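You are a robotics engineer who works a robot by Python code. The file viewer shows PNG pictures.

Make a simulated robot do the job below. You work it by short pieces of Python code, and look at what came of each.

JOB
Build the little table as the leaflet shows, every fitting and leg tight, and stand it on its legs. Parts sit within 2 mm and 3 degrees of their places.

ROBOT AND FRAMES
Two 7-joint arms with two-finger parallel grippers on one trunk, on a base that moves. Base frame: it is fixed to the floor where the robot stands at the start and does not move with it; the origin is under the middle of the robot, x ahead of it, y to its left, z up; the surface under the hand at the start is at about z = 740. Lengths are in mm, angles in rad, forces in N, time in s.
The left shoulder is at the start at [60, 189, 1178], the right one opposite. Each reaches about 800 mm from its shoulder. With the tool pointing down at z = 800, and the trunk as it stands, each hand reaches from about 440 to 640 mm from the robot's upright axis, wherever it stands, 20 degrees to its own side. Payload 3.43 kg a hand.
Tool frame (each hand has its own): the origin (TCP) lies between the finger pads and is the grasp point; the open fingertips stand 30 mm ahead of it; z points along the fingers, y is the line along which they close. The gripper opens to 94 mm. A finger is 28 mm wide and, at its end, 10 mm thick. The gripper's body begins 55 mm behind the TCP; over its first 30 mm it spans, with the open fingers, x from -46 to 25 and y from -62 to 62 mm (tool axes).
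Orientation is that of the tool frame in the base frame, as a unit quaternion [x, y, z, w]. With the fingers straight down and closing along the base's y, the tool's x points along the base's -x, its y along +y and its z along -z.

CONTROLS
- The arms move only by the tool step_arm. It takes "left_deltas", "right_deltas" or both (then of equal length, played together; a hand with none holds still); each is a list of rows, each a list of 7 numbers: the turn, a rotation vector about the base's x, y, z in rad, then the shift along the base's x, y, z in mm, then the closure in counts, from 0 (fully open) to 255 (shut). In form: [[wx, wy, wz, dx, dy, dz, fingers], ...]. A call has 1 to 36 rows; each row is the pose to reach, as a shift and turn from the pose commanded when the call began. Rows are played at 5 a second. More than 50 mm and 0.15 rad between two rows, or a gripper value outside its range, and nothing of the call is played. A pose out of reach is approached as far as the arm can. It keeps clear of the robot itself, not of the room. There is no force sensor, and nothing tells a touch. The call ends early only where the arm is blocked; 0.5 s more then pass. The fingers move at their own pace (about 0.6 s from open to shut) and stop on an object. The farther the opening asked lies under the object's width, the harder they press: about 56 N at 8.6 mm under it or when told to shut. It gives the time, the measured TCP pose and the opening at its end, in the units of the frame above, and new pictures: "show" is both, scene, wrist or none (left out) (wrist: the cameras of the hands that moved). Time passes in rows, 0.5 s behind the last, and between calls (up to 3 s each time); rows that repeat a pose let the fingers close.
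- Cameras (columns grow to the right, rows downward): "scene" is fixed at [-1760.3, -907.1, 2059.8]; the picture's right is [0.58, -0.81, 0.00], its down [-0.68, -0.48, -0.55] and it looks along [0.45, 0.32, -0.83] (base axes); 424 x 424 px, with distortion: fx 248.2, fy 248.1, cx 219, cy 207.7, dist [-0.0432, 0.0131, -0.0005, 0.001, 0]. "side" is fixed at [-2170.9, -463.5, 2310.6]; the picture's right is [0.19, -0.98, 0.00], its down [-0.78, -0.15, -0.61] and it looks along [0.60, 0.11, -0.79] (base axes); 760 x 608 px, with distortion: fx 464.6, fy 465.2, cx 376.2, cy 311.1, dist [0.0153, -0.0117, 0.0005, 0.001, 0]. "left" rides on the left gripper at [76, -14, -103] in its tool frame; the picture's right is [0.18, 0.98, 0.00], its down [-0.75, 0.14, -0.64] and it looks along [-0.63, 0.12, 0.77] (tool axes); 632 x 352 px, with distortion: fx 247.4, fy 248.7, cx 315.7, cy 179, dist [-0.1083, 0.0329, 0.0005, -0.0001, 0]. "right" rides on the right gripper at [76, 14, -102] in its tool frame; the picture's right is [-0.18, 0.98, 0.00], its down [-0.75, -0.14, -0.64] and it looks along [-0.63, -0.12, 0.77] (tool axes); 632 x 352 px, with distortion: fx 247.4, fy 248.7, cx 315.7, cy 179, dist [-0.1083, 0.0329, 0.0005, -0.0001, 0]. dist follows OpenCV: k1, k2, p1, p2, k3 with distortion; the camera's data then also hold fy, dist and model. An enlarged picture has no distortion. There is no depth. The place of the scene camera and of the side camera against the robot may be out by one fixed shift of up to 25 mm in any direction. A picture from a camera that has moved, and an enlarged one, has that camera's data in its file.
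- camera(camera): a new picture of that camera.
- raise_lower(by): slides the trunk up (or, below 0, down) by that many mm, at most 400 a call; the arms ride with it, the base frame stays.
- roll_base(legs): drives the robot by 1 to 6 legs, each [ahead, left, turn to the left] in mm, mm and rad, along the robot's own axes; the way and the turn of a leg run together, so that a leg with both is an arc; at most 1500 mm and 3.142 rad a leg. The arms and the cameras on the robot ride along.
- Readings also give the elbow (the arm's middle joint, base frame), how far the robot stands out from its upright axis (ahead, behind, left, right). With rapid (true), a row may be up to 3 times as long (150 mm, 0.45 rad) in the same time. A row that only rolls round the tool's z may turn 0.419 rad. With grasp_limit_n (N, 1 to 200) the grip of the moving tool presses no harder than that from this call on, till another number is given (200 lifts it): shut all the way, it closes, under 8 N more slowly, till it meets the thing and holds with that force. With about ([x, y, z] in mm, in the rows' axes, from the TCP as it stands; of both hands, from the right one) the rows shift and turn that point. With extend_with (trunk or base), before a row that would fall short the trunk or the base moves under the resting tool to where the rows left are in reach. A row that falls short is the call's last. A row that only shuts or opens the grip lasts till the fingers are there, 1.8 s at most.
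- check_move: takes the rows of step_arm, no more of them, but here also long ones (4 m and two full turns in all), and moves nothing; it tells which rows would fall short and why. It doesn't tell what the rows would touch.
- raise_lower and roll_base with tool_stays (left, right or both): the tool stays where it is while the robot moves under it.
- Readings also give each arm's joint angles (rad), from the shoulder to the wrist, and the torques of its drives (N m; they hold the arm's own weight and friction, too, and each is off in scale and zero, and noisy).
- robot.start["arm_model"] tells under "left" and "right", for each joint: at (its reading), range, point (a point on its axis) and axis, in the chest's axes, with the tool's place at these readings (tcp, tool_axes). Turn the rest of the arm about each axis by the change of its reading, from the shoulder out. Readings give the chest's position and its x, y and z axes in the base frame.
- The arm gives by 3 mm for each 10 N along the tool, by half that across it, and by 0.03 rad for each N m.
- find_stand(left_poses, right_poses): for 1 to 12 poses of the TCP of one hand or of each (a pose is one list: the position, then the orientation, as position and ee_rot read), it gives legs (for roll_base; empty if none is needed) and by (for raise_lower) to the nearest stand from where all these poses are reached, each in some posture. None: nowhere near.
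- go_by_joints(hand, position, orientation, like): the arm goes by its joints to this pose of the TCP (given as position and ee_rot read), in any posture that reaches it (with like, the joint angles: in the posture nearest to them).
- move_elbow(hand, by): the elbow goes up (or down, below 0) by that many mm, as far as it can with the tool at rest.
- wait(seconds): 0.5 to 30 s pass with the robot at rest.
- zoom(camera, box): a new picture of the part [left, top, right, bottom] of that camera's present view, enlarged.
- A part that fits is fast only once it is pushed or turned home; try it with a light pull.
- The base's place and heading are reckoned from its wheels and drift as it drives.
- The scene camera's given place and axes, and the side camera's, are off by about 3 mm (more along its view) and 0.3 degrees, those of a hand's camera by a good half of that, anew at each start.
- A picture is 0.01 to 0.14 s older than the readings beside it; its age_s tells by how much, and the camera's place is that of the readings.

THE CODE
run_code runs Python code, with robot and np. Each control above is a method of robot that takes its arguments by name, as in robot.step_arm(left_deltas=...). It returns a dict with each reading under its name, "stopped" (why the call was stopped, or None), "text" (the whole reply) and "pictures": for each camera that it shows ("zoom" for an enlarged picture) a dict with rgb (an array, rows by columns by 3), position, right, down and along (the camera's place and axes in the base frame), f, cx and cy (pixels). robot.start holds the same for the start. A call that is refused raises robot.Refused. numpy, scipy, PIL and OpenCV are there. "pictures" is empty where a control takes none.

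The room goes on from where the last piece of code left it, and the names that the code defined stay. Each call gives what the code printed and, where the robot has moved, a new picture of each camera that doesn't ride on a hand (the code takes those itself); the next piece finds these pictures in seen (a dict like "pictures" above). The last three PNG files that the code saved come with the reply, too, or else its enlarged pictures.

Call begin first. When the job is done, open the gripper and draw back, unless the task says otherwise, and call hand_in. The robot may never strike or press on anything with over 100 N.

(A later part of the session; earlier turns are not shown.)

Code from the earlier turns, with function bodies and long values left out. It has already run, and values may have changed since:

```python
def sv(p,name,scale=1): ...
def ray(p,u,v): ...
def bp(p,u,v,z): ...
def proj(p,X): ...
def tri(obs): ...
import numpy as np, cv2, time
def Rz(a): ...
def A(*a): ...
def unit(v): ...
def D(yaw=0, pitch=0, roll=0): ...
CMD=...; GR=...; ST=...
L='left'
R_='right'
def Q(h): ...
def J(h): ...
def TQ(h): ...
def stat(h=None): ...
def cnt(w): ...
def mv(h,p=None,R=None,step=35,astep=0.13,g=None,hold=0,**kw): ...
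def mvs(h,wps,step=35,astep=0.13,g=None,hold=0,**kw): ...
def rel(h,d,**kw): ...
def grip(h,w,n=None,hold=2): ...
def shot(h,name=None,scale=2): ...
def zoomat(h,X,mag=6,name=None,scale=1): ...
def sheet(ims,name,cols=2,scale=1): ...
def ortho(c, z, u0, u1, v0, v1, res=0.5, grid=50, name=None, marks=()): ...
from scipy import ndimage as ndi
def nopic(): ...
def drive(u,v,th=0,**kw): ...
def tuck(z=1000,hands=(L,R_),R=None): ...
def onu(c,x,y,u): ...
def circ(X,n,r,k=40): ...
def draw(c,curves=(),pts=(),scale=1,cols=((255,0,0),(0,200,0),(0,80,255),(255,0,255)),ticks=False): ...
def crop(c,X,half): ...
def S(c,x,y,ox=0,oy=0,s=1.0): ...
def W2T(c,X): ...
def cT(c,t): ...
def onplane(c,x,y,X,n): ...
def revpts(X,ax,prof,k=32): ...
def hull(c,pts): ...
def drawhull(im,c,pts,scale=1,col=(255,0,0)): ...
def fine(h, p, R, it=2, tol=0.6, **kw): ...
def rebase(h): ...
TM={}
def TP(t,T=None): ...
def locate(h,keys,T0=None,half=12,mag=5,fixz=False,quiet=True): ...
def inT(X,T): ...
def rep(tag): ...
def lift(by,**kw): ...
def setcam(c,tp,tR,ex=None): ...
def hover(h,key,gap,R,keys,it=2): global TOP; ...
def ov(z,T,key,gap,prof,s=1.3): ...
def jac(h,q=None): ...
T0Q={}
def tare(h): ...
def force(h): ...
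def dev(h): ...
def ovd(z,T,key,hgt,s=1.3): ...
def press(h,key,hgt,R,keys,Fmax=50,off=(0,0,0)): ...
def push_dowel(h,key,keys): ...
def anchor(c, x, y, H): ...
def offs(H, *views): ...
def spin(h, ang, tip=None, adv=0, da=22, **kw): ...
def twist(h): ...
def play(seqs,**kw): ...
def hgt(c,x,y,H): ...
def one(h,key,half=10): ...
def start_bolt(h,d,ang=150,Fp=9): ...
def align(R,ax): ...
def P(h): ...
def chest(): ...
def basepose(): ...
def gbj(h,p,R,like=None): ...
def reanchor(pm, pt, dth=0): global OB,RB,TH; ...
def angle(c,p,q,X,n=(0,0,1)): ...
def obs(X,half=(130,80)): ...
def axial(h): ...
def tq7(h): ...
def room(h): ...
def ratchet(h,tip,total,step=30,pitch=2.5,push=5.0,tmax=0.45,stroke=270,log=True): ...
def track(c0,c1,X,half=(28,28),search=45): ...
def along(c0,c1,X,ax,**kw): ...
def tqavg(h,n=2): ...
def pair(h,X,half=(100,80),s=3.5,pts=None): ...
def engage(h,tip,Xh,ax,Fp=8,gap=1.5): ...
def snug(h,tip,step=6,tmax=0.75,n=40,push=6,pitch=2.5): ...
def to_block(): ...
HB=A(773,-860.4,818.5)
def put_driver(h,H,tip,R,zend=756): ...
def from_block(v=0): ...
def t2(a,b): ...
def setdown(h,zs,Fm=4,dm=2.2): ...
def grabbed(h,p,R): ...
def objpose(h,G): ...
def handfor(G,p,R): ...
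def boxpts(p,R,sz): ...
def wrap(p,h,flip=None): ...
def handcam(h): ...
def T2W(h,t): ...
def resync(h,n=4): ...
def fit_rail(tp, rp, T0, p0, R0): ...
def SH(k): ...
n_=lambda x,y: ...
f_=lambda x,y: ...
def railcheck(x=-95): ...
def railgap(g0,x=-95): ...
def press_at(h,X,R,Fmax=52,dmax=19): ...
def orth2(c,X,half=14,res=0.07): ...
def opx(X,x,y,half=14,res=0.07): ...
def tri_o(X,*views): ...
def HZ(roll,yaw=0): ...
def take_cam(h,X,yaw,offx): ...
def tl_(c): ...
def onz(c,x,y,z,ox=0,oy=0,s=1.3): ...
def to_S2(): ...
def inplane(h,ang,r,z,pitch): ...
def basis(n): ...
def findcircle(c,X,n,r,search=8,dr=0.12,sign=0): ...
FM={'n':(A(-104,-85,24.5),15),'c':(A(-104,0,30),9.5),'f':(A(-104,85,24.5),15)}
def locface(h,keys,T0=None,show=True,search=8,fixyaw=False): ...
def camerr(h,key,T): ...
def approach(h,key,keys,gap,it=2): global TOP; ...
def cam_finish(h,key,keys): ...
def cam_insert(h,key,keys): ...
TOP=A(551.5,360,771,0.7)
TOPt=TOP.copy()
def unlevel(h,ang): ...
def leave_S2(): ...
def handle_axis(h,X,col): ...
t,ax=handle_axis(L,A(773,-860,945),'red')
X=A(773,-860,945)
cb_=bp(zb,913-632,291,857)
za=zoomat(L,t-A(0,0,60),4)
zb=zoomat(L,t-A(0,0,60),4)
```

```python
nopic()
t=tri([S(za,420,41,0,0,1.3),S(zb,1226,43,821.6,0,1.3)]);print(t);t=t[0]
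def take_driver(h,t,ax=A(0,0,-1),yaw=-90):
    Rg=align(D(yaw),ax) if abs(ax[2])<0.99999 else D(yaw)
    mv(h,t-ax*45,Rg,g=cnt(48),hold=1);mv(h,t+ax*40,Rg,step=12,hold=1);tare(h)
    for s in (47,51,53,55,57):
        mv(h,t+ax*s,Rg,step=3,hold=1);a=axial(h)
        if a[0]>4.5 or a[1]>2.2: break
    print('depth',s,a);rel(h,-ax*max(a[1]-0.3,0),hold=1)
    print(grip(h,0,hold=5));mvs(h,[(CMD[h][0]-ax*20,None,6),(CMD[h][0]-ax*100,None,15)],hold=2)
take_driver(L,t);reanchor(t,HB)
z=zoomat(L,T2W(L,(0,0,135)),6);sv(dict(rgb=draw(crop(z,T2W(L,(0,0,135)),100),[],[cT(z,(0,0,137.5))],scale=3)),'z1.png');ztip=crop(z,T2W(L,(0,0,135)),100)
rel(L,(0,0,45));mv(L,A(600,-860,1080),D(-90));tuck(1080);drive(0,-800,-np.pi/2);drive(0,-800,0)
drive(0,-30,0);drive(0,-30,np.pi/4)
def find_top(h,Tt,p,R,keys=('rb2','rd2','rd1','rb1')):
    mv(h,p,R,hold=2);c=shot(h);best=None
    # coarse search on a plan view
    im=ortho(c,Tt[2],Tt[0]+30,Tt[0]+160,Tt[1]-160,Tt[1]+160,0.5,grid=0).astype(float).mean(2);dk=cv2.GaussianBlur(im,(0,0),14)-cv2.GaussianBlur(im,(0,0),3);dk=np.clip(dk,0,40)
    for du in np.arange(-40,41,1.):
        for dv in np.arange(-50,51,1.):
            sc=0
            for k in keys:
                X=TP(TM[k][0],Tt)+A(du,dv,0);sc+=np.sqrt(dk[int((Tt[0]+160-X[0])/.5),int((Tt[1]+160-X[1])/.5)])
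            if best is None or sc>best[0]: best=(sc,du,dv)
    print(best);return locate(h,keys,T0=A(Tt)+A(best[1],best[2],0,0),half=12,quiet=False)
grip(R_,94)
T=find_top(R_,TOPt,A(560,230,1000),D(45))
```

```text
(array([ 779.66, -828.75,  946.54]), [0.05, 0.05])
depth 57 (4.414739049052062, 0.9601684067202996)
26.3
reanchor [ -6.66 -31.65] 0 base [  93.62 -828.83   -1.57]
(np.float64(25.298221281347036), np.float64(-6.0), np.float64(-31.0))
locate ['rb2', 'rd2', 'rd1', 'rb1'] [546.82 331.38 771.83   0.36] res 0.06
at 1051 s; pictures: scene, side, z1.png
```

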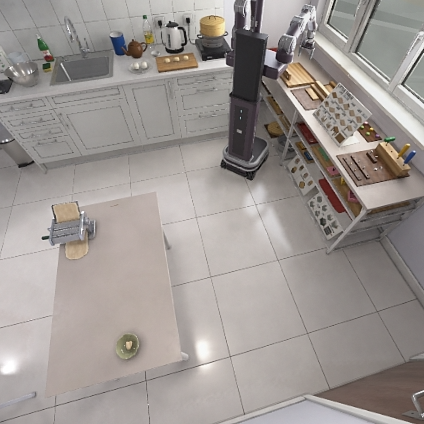

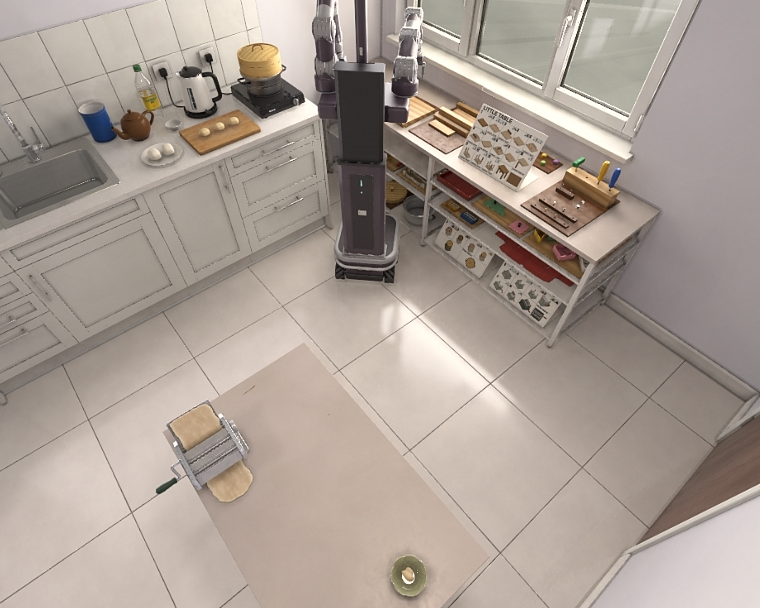

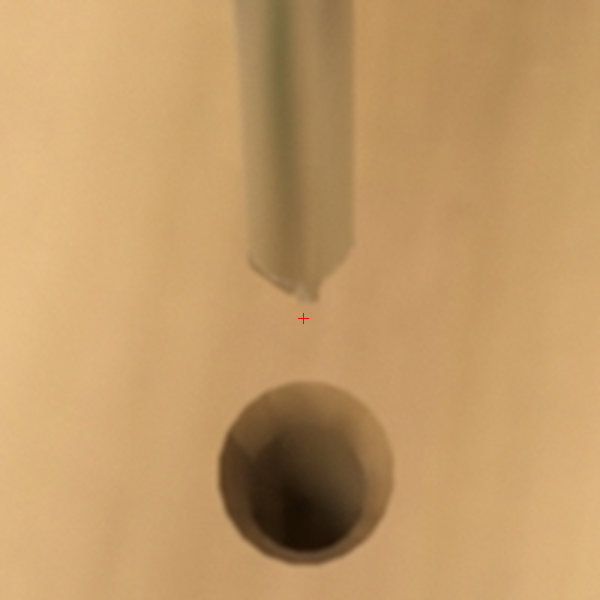

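```python
nopic()
reanchor(T,TOPt,T[3]-TOPt[3]);TOP=TOPt.copy()
a=onplane(*S(tl_(ztip),303,283,0,0,3),(0,0,136.5),(0,0,1));print(a);TIPD=a.copy()
mv(R_,A(470,150,1000),D(60));drive(10,40,np.pi/4)
mvs(L,[inplane(L,25,340,1080,0)]);mvs(L,[inplane(L,25,400,1050,45),inplane(L,25,440,1020,90)],astep=.1)
lift(1125-ST['chest position'][2]);stat()
mv(R_,A(560,260,930),D(45),hold=2);T=locate(R_,['rb2','rd2','rd1','rb1'],quiet=False);reanchor(T,TOPt,T[3]-TOPt[3])
def hold_rail(h,x=-95,y=0):
    Rg=D(90+TOP[3]);mv(h,TP((x,y,120)),Rg,g=cnt(44),hold=2);mv(h,TP((x,y,70)),Rg,step=15,hold=2);tare(h);print('hold',grip(h,0,hold=5),dev(h),force(h))
hold_rail(R_)
Rt=HZ(-150,TOP[3]);HF=TP(FM['f'][0])
mv(L,A(280,440,880),HZ(0));spin(L,-150);mv(L,A(260,445,820),Rt);mv(L,HF-Rt@(TIPD+A(0,0,25)),Rt,hold=2);stat(L)
FM['n']=(A(-104.9,-85,24.5),14.7)
c=shot(L,'l.png',1.5);T=locface(L,'nf')
```

```text
reanchor [ 4.68 28.62] -0.34 base [ 2.16 -2.11  0.79]
[ -1.59   0.32 136.5 ]
left p [318.11 401.57 887.9 ] err [-1.04 -0.07 -0.  ] rerr [ 0.07  0.05 -0.09] w 26.3 q [-0.35  0.68  1.26  1.34 -0.   -1.71 -0.  ]
right p [478.28 189.7  866.9 ] err [-0.97  0.59  0.7 ] rerr [ 0.16  0.02 -0.  ] w 94.0 q [ 0.09  0.61  0.4   1.76  0.01  0.37 -0.35]
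base [12.07 43.02  0.79] chest z 1125.0 t 1062.0
locate ['rb2', 'rd2', 'rd1', 'rb1'] [551.71 358.7  770.98   0.74] res 0.13
reanchor [-0.21  1.3 ] 0.04 base [11.64 44.68  0.79]
hold 17.2 [-1.  -0.2  0.4] [-2.05 -1.35  0.87]
left p [282.18 441.19 796.6 ] err [-1.91 -0.03 -0.44] rerr [-0.14  0.11  0.09] w 26.3 q [ 0.17  1.27  0.76  1.26 -0.95 -1.67  2.49]
n [-0.03  2.11  0.75] 14.75 0.8
f [-0.02  1.49  0.61] 14.73 0.94
locface [552.34 361.74 771.44   0.79] [-0.1 -0.2  0.1  0.2  0.3]
at 1074 s; pictures: scene, side, l.png, z1.png
```

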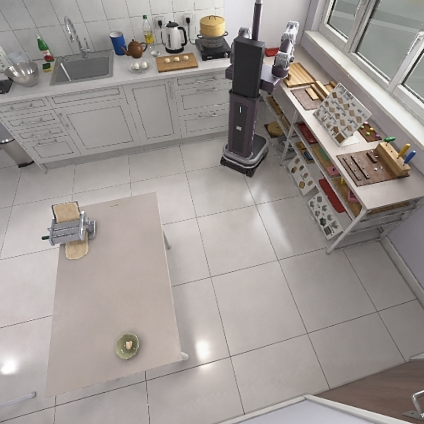

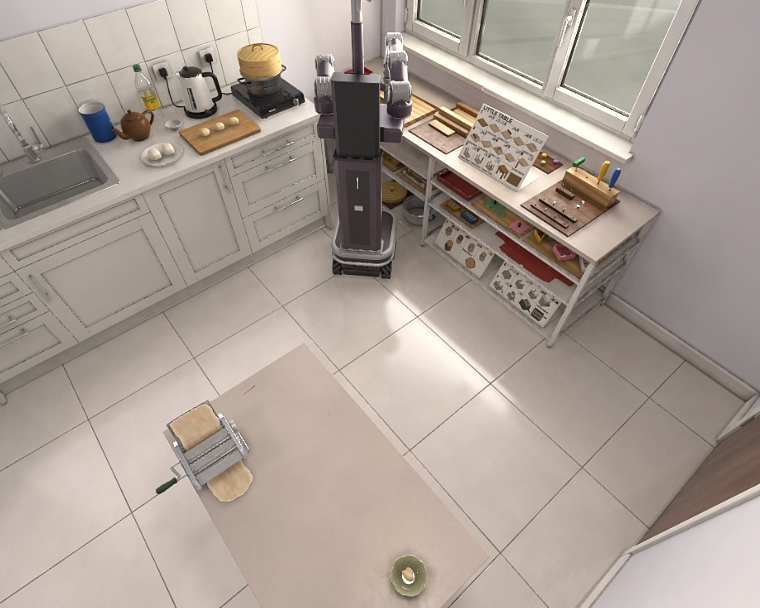

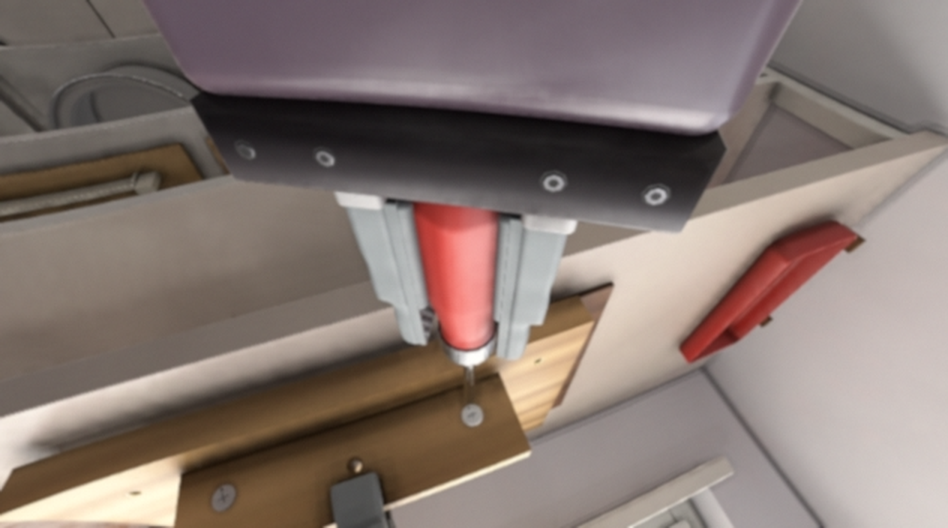

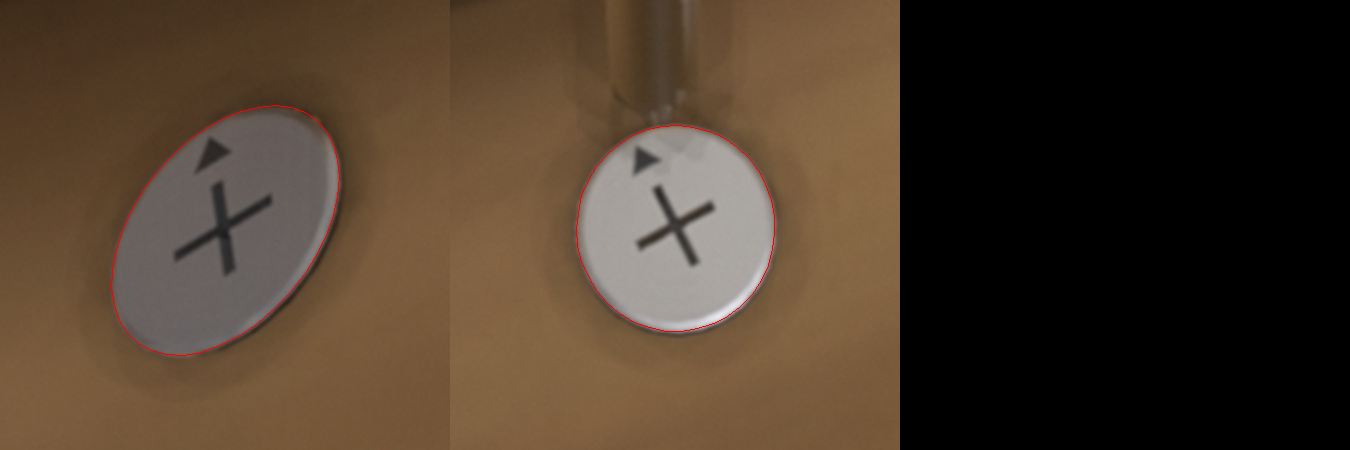

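```python
nopic()
TOP=T.copy();ax=Rz(TOP[3])[:,0];HF=TP(FM['f'][0])
rel(L,HF-ax*3-T2W(L,TIPD),step=6,hold=2)
z=zoomat(L,HF,6);Xc,d,q=findcircle(z,HF,ax,7.35,3,dr=.04);print(Xc-HF,d,q)
cz=crop(z,Xc,80);sv(dict(rgb=draw(cz,[circ(Xc,ax,d/2)],[cT(cz,TIPD),Xc,Xc-ax*3],scale=4)),'z1.png')
```

```text
[ 0.02 -1.26  1.11] 14.85084607096265 0.8305617984344286
at 1075 s; pictures: scene, side, z1.png
```

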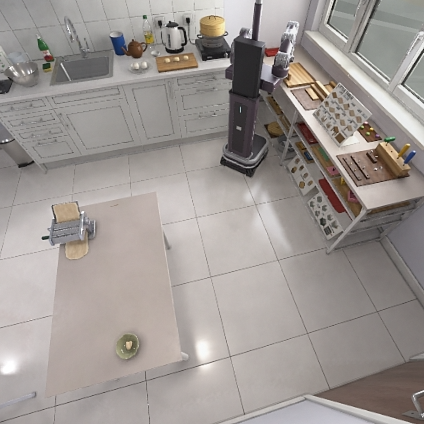

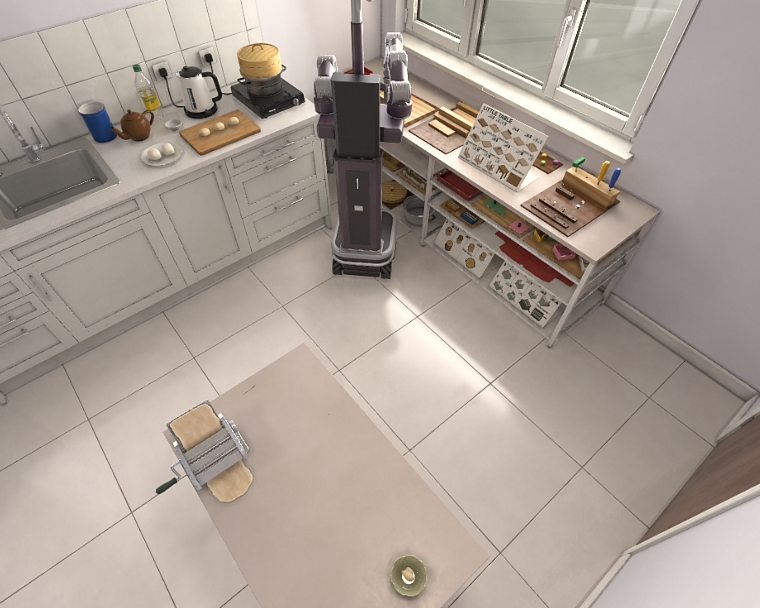

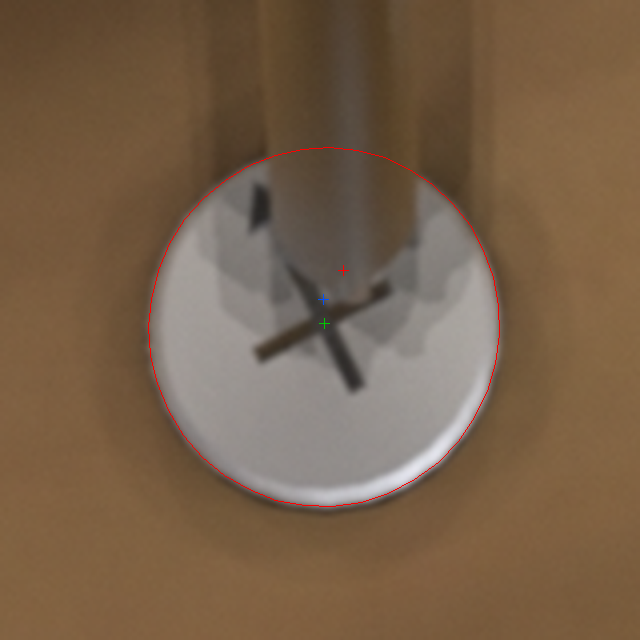

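```python
nopic()
import os, inspect
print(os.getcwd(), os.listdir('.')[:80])
src=open('lib.py').read()
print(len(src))
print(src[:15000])
```

```text
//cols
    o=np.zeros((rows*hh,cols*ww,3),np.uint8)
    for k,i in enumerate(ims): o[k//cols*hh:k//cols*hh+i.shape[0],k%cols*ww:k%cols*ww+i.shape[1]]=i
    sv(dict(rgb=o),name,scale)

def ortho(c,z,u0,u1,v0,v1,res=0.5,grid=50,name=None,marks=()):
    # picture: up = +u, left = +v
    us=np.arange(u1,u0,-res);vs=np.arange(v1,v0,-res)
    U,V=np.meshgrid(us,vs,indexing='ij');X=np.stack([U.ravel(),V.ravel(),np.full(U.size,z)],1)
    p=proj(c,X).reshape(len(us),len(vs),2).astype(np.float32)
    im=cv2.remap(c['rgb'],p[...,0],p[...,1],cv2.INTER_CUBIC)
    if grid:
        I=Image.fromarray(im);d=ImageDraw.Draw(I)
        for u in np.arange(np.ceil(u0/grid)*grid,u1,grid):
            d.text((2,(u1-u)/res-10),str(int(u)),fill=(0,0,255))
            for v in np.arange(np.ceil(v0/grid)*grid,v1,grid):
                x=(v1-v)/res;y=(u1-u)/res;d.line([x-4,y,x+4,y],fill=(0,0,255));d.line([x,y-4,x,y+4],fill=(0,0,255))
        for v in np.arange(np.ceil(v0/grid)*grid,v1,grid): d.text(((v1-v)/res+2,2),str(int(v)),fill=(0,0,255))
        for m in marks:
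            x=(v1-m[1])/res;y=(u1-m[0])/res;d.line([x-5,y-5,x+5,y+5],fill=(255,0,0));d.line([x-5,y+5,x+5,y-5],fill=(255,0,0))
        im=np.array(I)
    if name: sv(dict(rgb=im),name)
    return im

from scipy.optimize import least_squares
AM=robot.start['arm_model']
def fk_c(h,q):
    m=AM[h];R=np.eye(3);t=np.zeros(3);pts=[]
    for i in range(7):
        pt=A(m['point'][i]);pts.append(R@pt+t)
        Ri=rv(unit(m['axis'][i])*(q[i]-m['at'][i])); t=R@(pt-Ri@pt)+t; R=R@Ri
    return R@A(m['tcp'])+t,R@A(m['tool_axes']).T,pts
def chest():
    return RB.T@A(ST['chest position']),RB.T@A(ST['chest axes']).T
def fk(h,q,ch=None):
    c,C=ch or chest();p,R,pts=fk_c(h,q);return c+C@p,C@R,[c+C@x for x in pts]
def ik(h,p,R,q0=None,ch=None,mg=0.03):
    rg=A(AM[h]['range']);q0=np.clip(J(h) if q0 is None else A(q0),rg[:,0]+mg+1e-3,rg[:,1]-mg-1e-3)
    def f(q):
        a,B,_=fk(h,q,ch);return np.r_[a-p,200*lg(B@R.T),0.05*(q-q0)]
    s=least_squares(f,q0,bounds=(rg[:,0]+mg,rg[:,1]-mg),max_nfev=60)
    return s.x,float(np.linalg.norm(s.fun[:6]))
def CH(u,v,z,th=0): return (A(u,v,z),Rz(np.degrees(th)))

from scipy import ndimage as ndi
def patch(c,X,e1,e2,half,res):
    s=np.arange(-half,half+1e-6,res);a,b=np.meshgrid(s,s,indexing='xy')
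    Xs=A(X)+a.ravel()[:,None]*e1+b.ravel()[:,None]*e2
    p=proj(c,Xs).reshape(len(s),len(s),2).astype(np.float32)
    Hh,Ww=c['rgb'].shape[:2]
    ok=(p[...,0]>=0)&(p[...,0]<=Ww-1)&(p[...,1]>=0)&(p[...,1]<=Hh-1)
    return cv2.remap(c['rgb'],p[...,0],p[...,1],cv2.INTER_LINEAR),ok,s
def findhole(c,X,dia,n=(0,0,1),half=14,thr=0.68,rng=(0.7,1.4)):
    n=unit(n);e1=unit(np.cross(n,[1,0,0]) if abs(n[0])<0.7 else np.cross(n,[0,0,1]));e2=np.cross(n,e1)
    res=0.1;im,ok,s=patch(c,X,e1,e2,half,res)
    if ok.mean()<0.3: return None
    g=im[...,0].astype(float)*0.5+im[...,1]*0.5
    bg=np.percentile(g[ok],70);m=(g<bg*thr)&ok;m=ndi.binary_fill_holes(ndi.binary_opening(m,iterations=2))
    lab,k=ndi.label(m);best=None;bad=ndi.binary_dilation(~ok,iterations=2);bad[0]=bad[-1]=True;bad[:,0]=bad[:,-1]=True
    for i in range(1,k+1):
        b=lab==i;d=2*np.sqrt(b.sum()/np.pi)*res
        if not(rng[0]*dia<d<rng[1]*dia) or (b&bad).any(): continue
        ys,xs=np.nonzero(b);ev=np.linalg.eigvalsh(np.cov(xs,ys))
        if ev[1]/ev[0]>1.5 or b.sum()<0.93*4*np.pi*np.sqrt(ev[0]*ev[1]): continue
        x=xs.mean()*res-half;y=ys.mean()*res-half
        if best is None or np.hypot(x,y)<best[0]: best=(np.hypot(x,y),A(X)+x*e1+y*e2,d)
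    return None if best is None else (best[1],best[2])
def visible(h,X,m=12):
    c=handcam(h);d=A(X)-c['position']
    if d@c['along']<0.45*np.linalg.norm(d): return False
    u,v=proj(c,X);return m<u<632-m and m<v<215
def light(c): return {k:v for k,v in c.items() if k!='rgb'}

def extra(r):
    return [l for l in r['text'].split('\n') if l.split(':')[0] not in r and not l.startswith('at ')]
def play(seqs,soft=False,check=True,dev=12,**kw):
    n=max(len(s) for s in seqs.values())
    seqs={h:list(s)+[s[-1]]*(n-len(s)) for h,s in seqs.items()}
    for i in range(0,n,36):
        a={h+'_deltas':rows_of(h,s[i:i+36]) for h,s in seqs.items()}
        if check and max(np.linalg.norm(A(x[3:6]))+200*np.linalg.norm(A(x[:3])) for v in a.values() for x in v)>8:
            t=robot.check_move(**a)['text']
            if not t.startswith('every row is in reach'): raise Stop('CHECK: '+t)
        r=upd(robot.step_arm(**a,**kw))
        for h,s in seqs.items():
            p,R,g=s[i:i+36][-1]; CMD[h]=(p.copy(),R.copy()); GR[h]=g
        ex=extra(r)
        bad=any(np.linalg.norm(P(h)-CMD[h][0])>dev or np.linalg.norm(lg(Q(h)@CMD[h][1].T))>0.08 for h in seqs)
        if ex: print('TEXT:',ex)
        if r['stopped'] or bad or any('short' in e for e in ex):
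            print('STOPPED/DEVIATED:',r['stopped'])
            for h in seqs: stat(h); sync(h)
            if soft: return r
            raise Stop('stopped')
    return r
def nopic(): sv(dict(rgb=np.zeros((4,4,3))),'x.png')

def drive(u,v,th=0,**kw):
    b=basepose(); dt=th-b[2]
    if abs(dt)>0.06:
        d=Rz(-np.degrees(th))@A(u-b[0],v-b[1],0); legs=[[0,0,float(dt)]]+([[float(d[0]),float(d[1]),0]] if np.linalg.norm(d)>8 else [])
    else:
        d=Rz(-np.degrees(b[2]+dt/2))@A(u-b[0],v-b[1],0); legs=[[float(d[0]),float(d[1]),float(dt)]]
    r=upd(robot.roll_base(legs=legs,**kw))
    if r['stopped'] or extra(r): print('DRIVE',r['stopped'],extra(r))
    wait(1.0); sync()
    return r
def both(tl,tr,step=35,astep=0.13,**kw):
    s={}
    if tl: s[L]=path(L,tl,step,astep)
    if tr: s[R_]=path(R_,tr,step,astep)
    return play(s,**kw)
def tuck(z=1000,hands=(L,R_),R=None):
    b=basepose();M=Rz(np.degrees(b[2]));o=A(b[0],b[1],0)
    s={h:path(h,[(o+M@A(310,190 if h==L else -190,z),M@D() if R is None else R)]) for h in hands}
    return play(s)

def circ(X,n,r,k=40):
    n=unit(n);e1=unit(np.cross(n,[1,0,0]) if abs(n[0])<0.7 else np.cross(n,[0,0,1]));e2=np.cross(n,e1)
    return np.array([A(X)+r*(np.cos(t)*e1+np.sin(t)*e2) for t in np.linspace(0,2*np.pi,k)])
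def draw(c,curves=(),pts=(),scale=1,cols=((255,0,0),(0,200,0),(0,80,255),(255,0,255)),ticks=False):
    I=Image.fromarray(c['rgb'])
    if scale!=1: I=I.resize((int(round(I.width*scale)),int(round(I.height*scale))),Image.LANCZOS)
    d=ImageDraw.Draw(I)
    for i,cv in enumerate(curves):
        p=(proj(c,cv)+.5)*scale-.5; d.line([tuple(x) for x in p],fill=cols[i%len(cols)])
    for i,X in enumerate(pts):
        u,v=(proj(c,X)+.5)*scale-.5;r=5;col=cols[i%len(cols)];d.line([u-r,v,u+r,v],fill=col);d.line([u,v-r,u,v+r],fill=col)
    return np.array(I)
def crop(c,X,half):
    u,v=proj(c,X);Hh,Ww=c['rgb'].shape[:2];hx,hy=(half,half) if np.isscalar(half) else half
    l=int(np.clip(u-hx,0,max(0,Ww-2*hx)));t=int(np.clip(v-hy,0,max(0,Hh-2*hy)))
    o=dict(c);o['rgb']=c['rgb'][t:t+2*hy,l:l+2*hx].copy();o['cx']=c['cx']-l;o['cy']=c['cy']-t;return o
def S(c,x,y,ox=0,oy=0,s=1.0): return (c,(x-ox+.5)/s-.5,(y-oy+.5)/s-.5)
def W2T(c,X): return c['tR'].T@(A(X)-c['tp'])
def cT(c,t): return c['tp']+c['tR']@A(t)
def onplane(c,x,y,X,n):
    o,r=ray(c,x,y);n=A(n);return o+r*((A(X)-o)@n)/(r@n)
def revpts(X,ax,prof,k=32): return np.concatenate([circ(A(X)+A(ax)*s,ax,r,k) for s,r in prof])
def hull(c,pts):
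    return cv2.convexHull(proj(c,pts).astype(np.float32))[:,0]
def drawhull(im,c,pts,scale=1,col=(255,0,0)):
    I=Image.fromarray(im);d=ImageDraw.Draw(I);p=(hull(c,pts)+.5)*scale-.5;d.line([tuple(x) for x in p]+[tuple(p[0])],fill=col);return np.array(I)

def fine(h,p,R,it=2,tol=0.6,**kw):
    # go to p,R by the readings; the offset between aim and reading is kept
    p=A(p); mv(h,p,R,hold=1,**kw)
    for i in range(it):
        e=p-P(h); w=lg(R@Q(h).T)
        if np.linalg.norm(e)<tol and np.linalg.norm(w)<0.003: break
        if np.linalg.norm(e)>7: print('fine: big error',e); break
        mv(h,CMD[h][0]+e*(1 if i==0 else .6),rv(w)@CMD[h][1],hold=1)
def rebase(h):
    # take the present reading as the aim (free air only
at 1075 s; pictures: none, as the robot has not moved
```

```python
import types
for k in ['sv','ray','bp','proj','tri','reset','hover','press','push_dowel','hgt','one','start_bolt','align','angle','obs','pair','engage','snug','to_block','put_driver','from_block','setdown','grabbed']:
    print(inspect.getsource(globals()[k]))
print(TOP,Xc,TIPD,CMD[L],P(L),Q(L),CMD[R_][0]); stat()
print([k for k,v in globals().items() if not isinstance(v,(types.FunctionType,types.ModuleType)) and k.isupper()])
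```

```text
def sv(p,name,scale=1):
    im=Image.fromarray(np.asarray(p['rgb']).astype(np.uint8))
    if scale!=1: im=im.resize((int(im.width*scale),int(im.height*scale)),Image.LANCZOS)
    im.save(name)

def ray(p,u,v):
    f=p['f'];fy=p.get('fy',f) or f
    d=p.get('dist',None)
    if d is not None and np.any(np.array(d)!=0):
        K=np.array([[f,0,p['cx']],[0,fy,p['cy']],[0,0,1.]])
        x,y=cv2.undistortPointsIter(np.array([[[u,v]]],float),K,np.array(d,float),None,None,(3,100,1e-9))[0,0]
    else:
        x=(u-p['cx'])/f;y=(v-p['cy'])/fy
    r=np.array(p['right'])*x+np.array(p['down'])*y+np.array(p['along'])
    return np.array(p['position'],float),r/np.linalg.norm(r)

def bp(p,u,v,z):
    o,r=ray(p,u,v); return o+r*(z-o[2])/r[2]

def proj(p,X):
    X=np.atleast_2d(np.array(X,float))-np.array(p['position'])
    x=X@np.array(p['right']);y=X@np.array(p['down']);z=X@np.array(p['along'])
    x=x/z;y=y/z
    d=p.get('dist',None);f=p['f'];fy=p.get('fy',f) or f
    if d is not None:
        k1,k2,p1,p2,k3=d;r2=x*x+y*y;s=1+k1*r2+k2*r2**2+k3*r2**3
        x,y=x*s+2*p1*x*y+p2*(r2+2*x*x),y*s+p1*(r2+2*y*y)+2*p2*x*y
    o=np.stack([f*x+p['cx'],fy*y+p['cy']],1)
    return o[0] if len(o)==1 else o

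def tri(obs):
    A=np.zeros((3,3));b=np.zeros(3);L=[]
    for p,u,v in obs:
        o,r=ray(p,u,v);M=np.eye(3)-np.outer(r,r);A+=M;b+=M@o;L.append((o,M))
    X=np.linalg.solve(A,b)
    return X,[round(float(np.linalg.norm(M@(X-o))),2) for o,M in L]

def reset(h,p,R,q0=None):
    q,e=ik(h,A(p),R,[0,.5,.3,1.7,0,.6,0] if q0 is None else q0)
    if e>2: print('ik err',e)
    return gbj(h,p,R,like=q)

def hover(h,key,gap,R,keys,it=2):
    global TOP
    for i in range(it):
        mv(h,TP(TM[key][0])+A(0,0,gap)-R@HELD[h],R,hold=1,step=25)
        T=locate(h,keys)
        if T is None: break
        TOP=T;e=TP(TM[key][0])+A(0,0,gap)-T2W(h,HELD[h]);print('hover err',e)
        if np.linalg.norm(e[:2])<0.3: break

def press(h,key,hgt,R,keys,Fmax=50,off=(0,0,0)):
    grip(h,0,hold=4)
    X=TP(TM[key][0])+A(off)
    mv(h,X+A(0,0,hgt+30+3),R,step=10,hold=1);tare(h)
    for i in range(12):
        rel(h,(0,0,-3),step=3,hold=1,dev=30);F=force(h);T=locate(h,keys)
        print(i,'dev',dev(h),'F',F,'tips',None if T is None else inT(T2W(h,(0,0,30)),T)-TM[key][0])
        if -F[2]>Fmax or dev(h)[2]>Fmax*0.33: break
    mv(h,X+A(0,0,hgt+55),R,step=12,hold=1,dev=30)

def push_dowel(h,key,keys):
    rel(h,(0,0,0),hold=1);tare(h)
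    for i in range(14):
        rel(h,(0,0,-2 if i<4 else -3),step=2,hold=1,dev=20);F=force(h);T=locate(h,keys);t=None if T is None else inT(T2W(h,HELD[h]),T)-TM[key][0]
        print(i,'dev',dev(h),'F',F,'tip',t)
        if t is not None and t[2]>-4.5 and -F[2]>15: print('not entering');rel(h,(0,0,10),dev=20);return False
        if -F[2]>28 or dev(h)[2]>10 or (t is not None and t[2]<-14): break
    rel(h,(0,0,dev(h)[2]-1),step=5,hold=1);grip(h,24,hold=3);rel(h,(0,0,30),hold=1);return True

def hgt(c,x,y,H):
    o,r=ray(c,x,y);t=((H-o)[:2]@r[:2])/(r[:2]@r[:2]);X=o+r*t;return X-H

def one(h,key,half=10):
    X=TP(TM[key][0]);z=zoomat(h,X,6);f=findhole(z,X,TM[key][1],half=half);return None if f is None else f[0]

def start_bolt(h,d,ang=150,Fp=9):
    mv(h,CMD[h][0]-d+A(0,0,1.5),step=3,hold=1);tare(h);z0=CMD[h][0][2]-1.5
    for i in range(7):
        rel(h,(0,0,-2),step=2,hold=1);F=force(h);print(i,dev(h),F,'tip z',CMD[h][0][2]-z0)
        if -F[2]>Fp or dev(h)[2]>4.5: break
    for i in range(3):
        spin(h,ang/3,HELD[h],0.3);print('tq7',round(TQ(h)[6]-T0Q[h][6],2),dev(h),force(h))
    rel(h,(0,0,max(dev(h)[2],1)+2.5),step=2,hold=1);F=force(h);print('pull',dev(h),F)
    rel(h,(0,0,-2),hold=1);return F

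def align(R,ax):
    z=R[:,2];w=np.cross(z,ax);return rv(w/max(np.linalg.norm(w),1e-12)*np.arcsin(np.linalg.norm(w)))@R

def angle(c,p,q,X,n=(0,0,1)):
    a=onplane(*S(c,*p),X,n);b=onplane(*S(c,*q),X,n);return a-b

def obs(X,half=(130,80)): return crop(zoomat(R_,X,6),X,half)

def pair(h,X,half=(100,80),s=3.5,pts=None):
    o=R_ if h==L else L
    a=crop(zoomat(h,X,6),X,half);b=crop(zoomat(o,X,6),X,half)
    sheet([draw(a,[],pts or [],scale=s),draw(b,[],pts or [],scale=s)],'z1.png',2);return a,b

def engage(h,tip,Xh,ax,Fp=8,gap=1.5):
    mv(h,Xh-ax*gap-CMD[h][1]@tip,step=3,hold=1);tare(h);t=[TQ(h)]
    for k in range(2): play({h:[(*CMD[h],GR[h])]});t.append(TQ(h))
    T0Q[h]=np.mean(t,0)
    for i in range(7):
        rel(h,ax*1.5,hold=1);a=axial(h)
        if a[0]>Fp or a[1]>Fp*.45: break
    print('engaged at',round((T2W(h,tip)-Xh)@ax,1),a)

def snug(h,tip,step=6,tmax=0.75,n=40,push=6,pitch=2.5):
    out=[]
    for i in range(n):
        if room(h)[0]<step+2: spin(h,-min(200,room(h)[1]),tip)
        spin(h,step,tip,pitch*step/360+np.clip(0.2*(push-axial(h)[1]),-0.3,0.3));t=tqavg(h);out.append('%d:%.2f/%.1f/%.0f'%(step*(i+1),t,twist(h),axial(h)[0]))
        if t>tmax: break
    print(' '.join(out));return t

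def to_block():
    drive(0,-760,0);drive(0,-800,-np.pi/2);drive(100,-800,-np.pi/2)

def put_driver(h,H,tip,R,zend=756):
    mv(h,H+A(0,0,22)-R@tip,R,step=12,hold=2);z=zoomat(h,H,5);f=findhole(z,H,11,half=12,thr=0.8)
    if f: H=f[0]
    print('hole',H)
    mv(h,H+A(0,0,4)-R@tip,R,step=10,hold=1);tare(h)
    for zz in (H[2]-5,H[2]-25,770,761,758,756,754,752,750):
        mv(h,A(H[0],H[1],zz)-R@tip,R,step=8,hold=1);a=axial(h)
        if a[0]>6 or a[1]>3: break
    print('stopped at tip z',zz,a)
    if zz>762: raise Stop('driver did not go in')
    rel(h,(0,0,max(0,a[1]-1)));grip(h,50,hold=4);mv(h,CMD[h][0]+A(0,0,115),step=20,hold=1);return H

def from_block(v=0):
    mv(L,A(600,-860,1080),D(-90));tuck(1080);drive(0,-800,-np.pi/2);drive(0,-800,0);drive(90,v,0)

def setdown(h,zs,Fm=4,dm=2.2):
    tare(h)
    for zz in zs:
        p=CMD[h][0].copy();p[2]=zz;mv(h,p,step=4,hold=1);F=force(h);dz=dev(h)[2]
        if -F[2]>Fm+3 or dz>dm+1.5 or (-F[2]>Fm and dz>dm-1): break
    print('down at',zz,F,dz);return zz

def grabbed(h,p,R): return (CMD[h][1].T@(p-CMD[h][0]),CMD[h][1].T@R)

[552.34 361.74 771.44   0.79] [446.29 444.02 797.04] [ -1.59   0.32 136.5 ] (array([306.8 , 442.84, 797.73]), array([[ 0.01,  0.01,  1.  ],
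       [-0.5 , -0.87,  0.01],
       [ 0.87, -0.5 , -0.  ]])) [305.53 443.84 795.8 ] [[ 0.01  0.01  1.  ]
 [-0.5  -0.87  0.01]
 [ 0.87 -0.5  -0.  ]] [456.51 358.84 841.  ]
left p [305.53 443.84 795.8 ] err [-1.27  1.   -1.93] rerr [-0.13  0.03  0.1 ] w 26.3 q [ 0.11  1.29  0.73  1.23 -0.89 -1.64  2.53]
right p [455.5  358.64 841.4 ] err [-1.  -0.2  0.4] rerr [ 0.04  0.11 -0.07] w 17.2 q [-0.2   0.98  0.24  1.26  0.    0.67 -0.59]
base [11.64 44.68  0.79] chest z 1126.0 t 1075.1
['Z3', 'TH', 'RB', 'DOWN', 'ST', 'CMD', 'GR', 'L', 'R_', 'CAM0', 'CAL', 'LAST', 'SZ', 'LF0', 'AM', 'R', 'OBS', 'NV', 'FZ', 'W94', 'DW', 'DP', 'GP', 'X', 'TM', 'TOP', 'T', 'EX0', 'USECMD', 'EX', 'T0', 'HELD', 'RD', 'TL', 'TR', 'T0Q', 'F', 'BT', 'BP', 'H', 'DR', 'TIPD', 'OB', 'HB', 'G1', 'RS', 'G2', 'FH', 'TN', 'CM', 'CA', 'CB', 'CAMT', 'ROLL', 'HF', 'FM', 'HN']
at 1075 s; pictures: none, as the robot has not moved
```

```python
nopic()
ax=Rz(TOP[3])[:,0]
print(Xc-ax*3-T2W(L,TIPD))
rel(L,Xc-ax*3-T2W(L,TIPD),hold=2)
z=zoomat(L,Xc,6); c=shot(L); c2=shot(R_)
sheet([draw(crop(z,Xc,(158,88)),[circ(Xc,ax,7.4)],[T2W(L,TIPD)],scale=4),],'z1.png',1)
sheet([c,c2],'z2.png',1,1.5)
stat(L)
```

```text
[ 0.02 -1.29  0.91]
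left p [306.56 442.75 796.8 ] err [-0.26  1.2  -1.84] rerr [-0.13  0.03  0.1 ] w 26.3 q [ 0.11  1.29  0.73  1.24 -0.88 -1.64  2.53]
at 1076 s; pictures: scene, side, z1.png, z2.png
```

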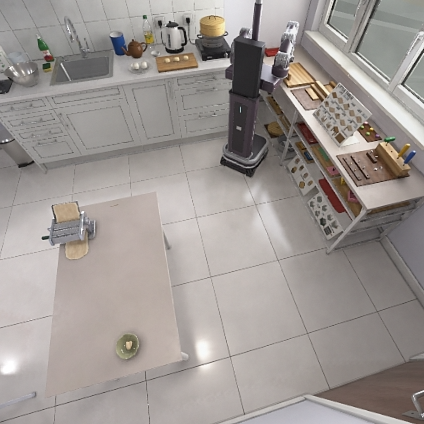

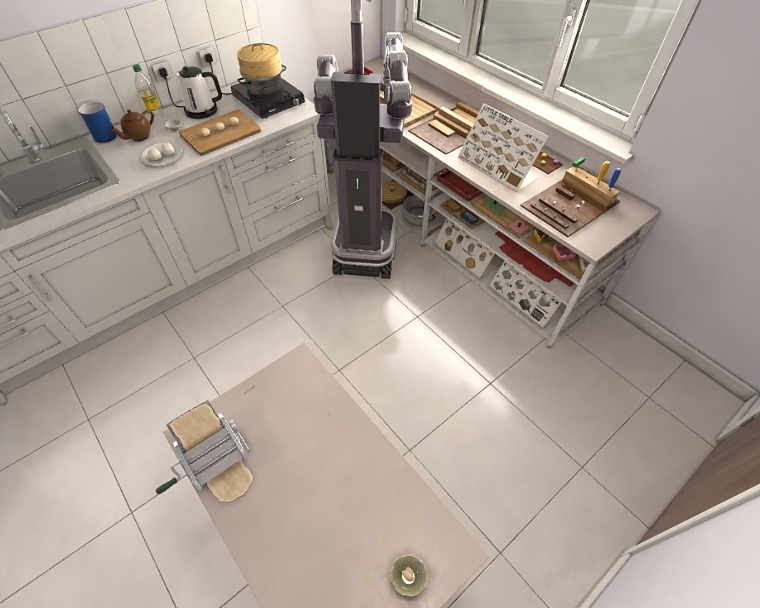

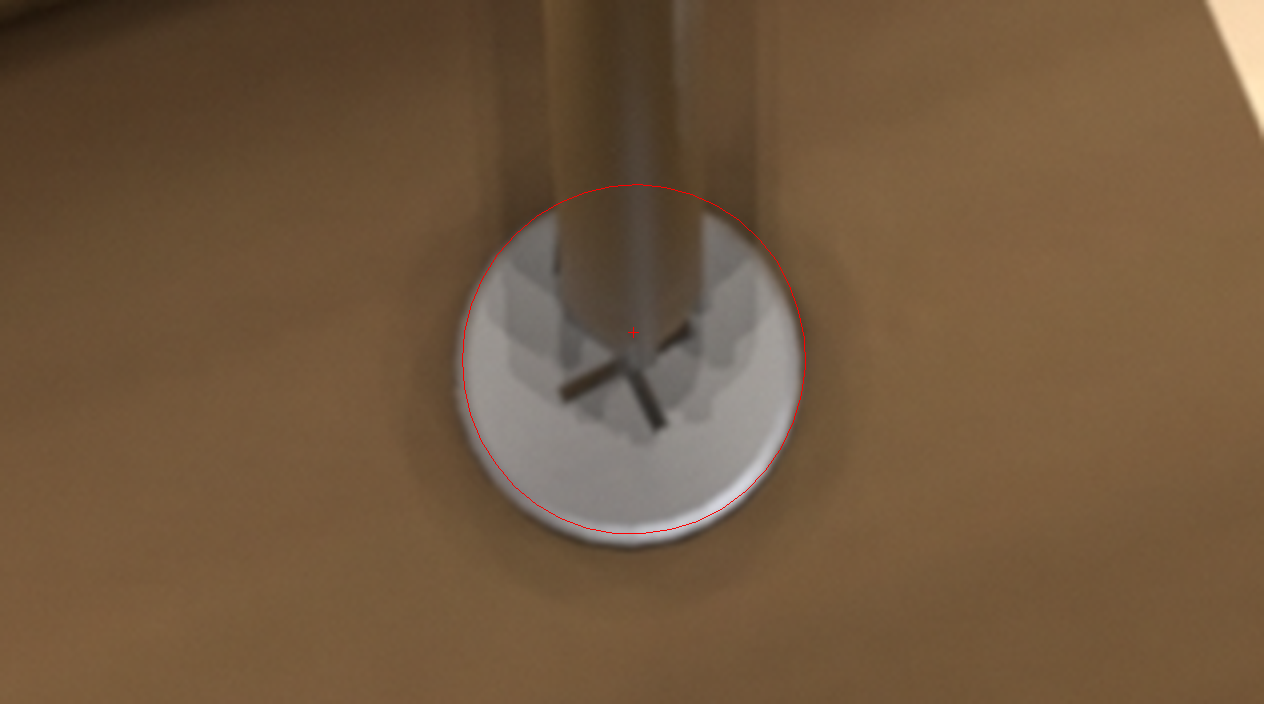

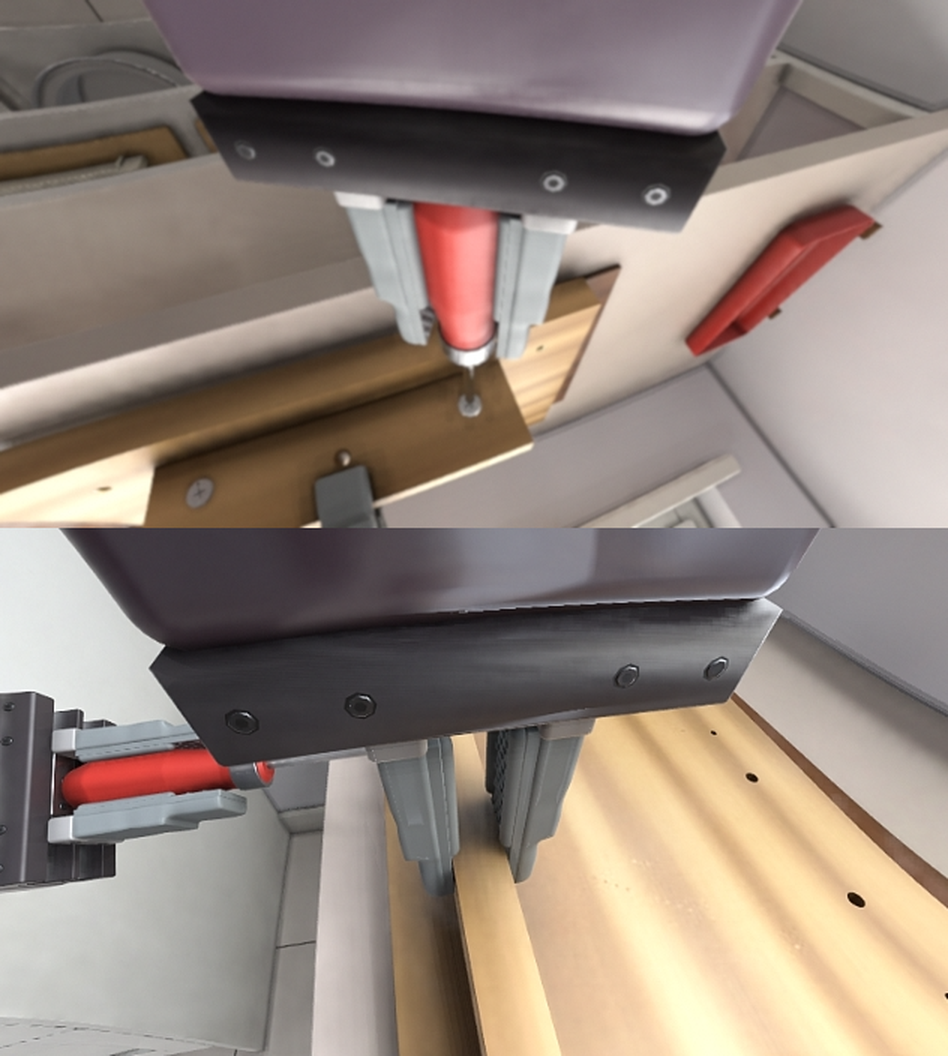

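```python
nopic()
def tare3(h,n=3):
    t=[]
    for k in range(n): play({h:[(*CMD[h],GR[h])]});t.append(TQ(h))
    T0Q[h]=np.mean(t,0)
tare3(L); d0=dev(L).copy()
for i in range(8):
    rel(L,ax*1.5,hold=1);a=axial(L);print(i,np.round(a,1),force(L),dev(L)-d0)
    if a[0]>11 or a[1]>5: break
ims=[crop(zoomat(L,Xc,6),Xc,80)]
for i in range(6):
    spin(L,10,TIPD);print(10*(i+1),round(tqavg(L),2),round(twist(L),1),np.round(axial(L),1))
    ims.append(crop(zoomat(L,Xc,6),Xc,80))
    if tqavg(L)>0.8: break
sheet(ims,'z1.png',4,2)
```

```text
0 [0.5 2.3] [ 0.47 -0.1  -0.45] [-2.04 -1.49 -0.9 ]
1 [0.2 0.9] [ 0.26 -1.1   1.56] [-0.64 -1.52  1.1 ]
2 [1.4 2.6] [ 1.43 -0.27  0.51] [-2.33 -0.76  0.8 ]
3 [0.8 1.7] [ 0.81 -0.17  0.07] [-1.43 -0.99 -0.4 ]
4 [1.8 2.5] [ 1.8  -0.1  -1.42] [-2.26  0.03 -1.1 ]
5 [4.1 4. ] [4.09 0.72 0.51] [-3.7  -0.49 -0.6 ]
6 [5.9 5.3] [5.85 1.26 1.38] [-5.06 -0.37 -1.2 ]
10 0.04 0.2 [5.5 4.3]
20 0.07 0.2 [6.4 5.6]
30 0.07 0.2 [6.2 5.5]
40 0.05 0.2 [6.6 5.7]
50 0.07 0.4 [5.5 5.6]
60 0.05 0.2 [5.8 5.6]
at 1090 s; pictures: scene, side, z1.png
```

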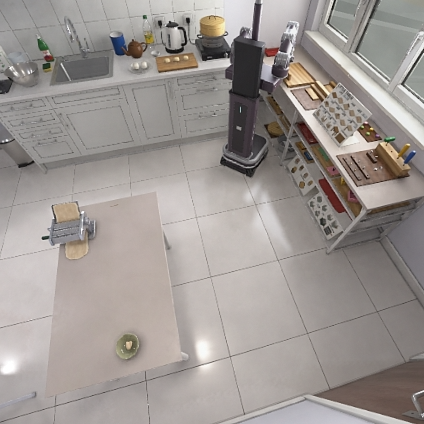

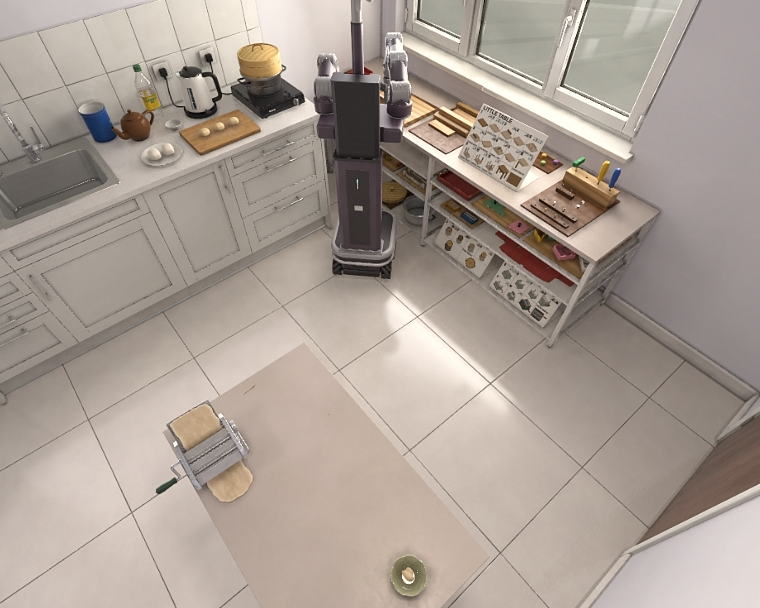

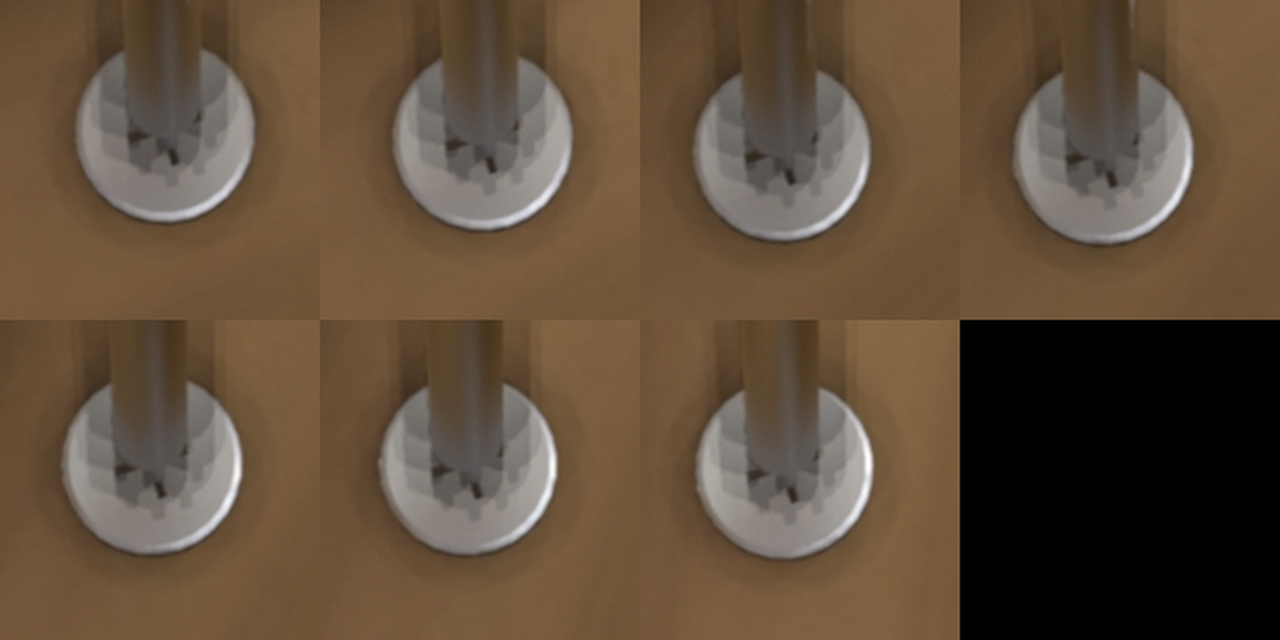

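```python
nopic()
rel(L,ax*3,hold=1);print(axial(L))
ims=[];tot=60
for i in range(16):
    spin(L,10,TIPD);tot+=10;t=tqavg(L);print(tot,round(t,2),round(twist(L),1),np.round(axial(L),1))
    ims.append(crop(zoomat(L,T2W(L,TIPD),6),T2W(L,TIPD),80))
    if t>0.6: break
sheet(ims,'z1.png',4,2);print(room(L))
```

```text
(8.767327573942115, 6.5261464894126835)
70 0.01 -0.1 [9.3 7.1]
80 0.04 0.2 [7.4 7. ]
90 0.04 0.3 [8.  6.9]
100 0.05 -0.1 [7.8 5.5]
110 0.02 0.0 [8.8 5.5]
120 0.05 0.3 [10.   5.4]
130 0.04 0.4 [7.6 5.3]
140 0.04 0.3 [10.2  6.2]
150 0.07 0.1 [8.1 6.2]
160 0.14 0.4 [9.1 6.2]
170 0.36 1.1 [9.9 4. ]
180 0.43 0.5 [8.3 4.1]
190 0.04 0.1 [7.5 3.2]
200 0.0 0.3 [6.3 5.4]
210 0.03 0.2 [8.8 5.5]
220 0.03 0.0 [9.2 5.5]
(np.float64(95.68395178684749), np.float64(230.90199143772176))
at 1108 s; pictures: scene, side, z1.png
```

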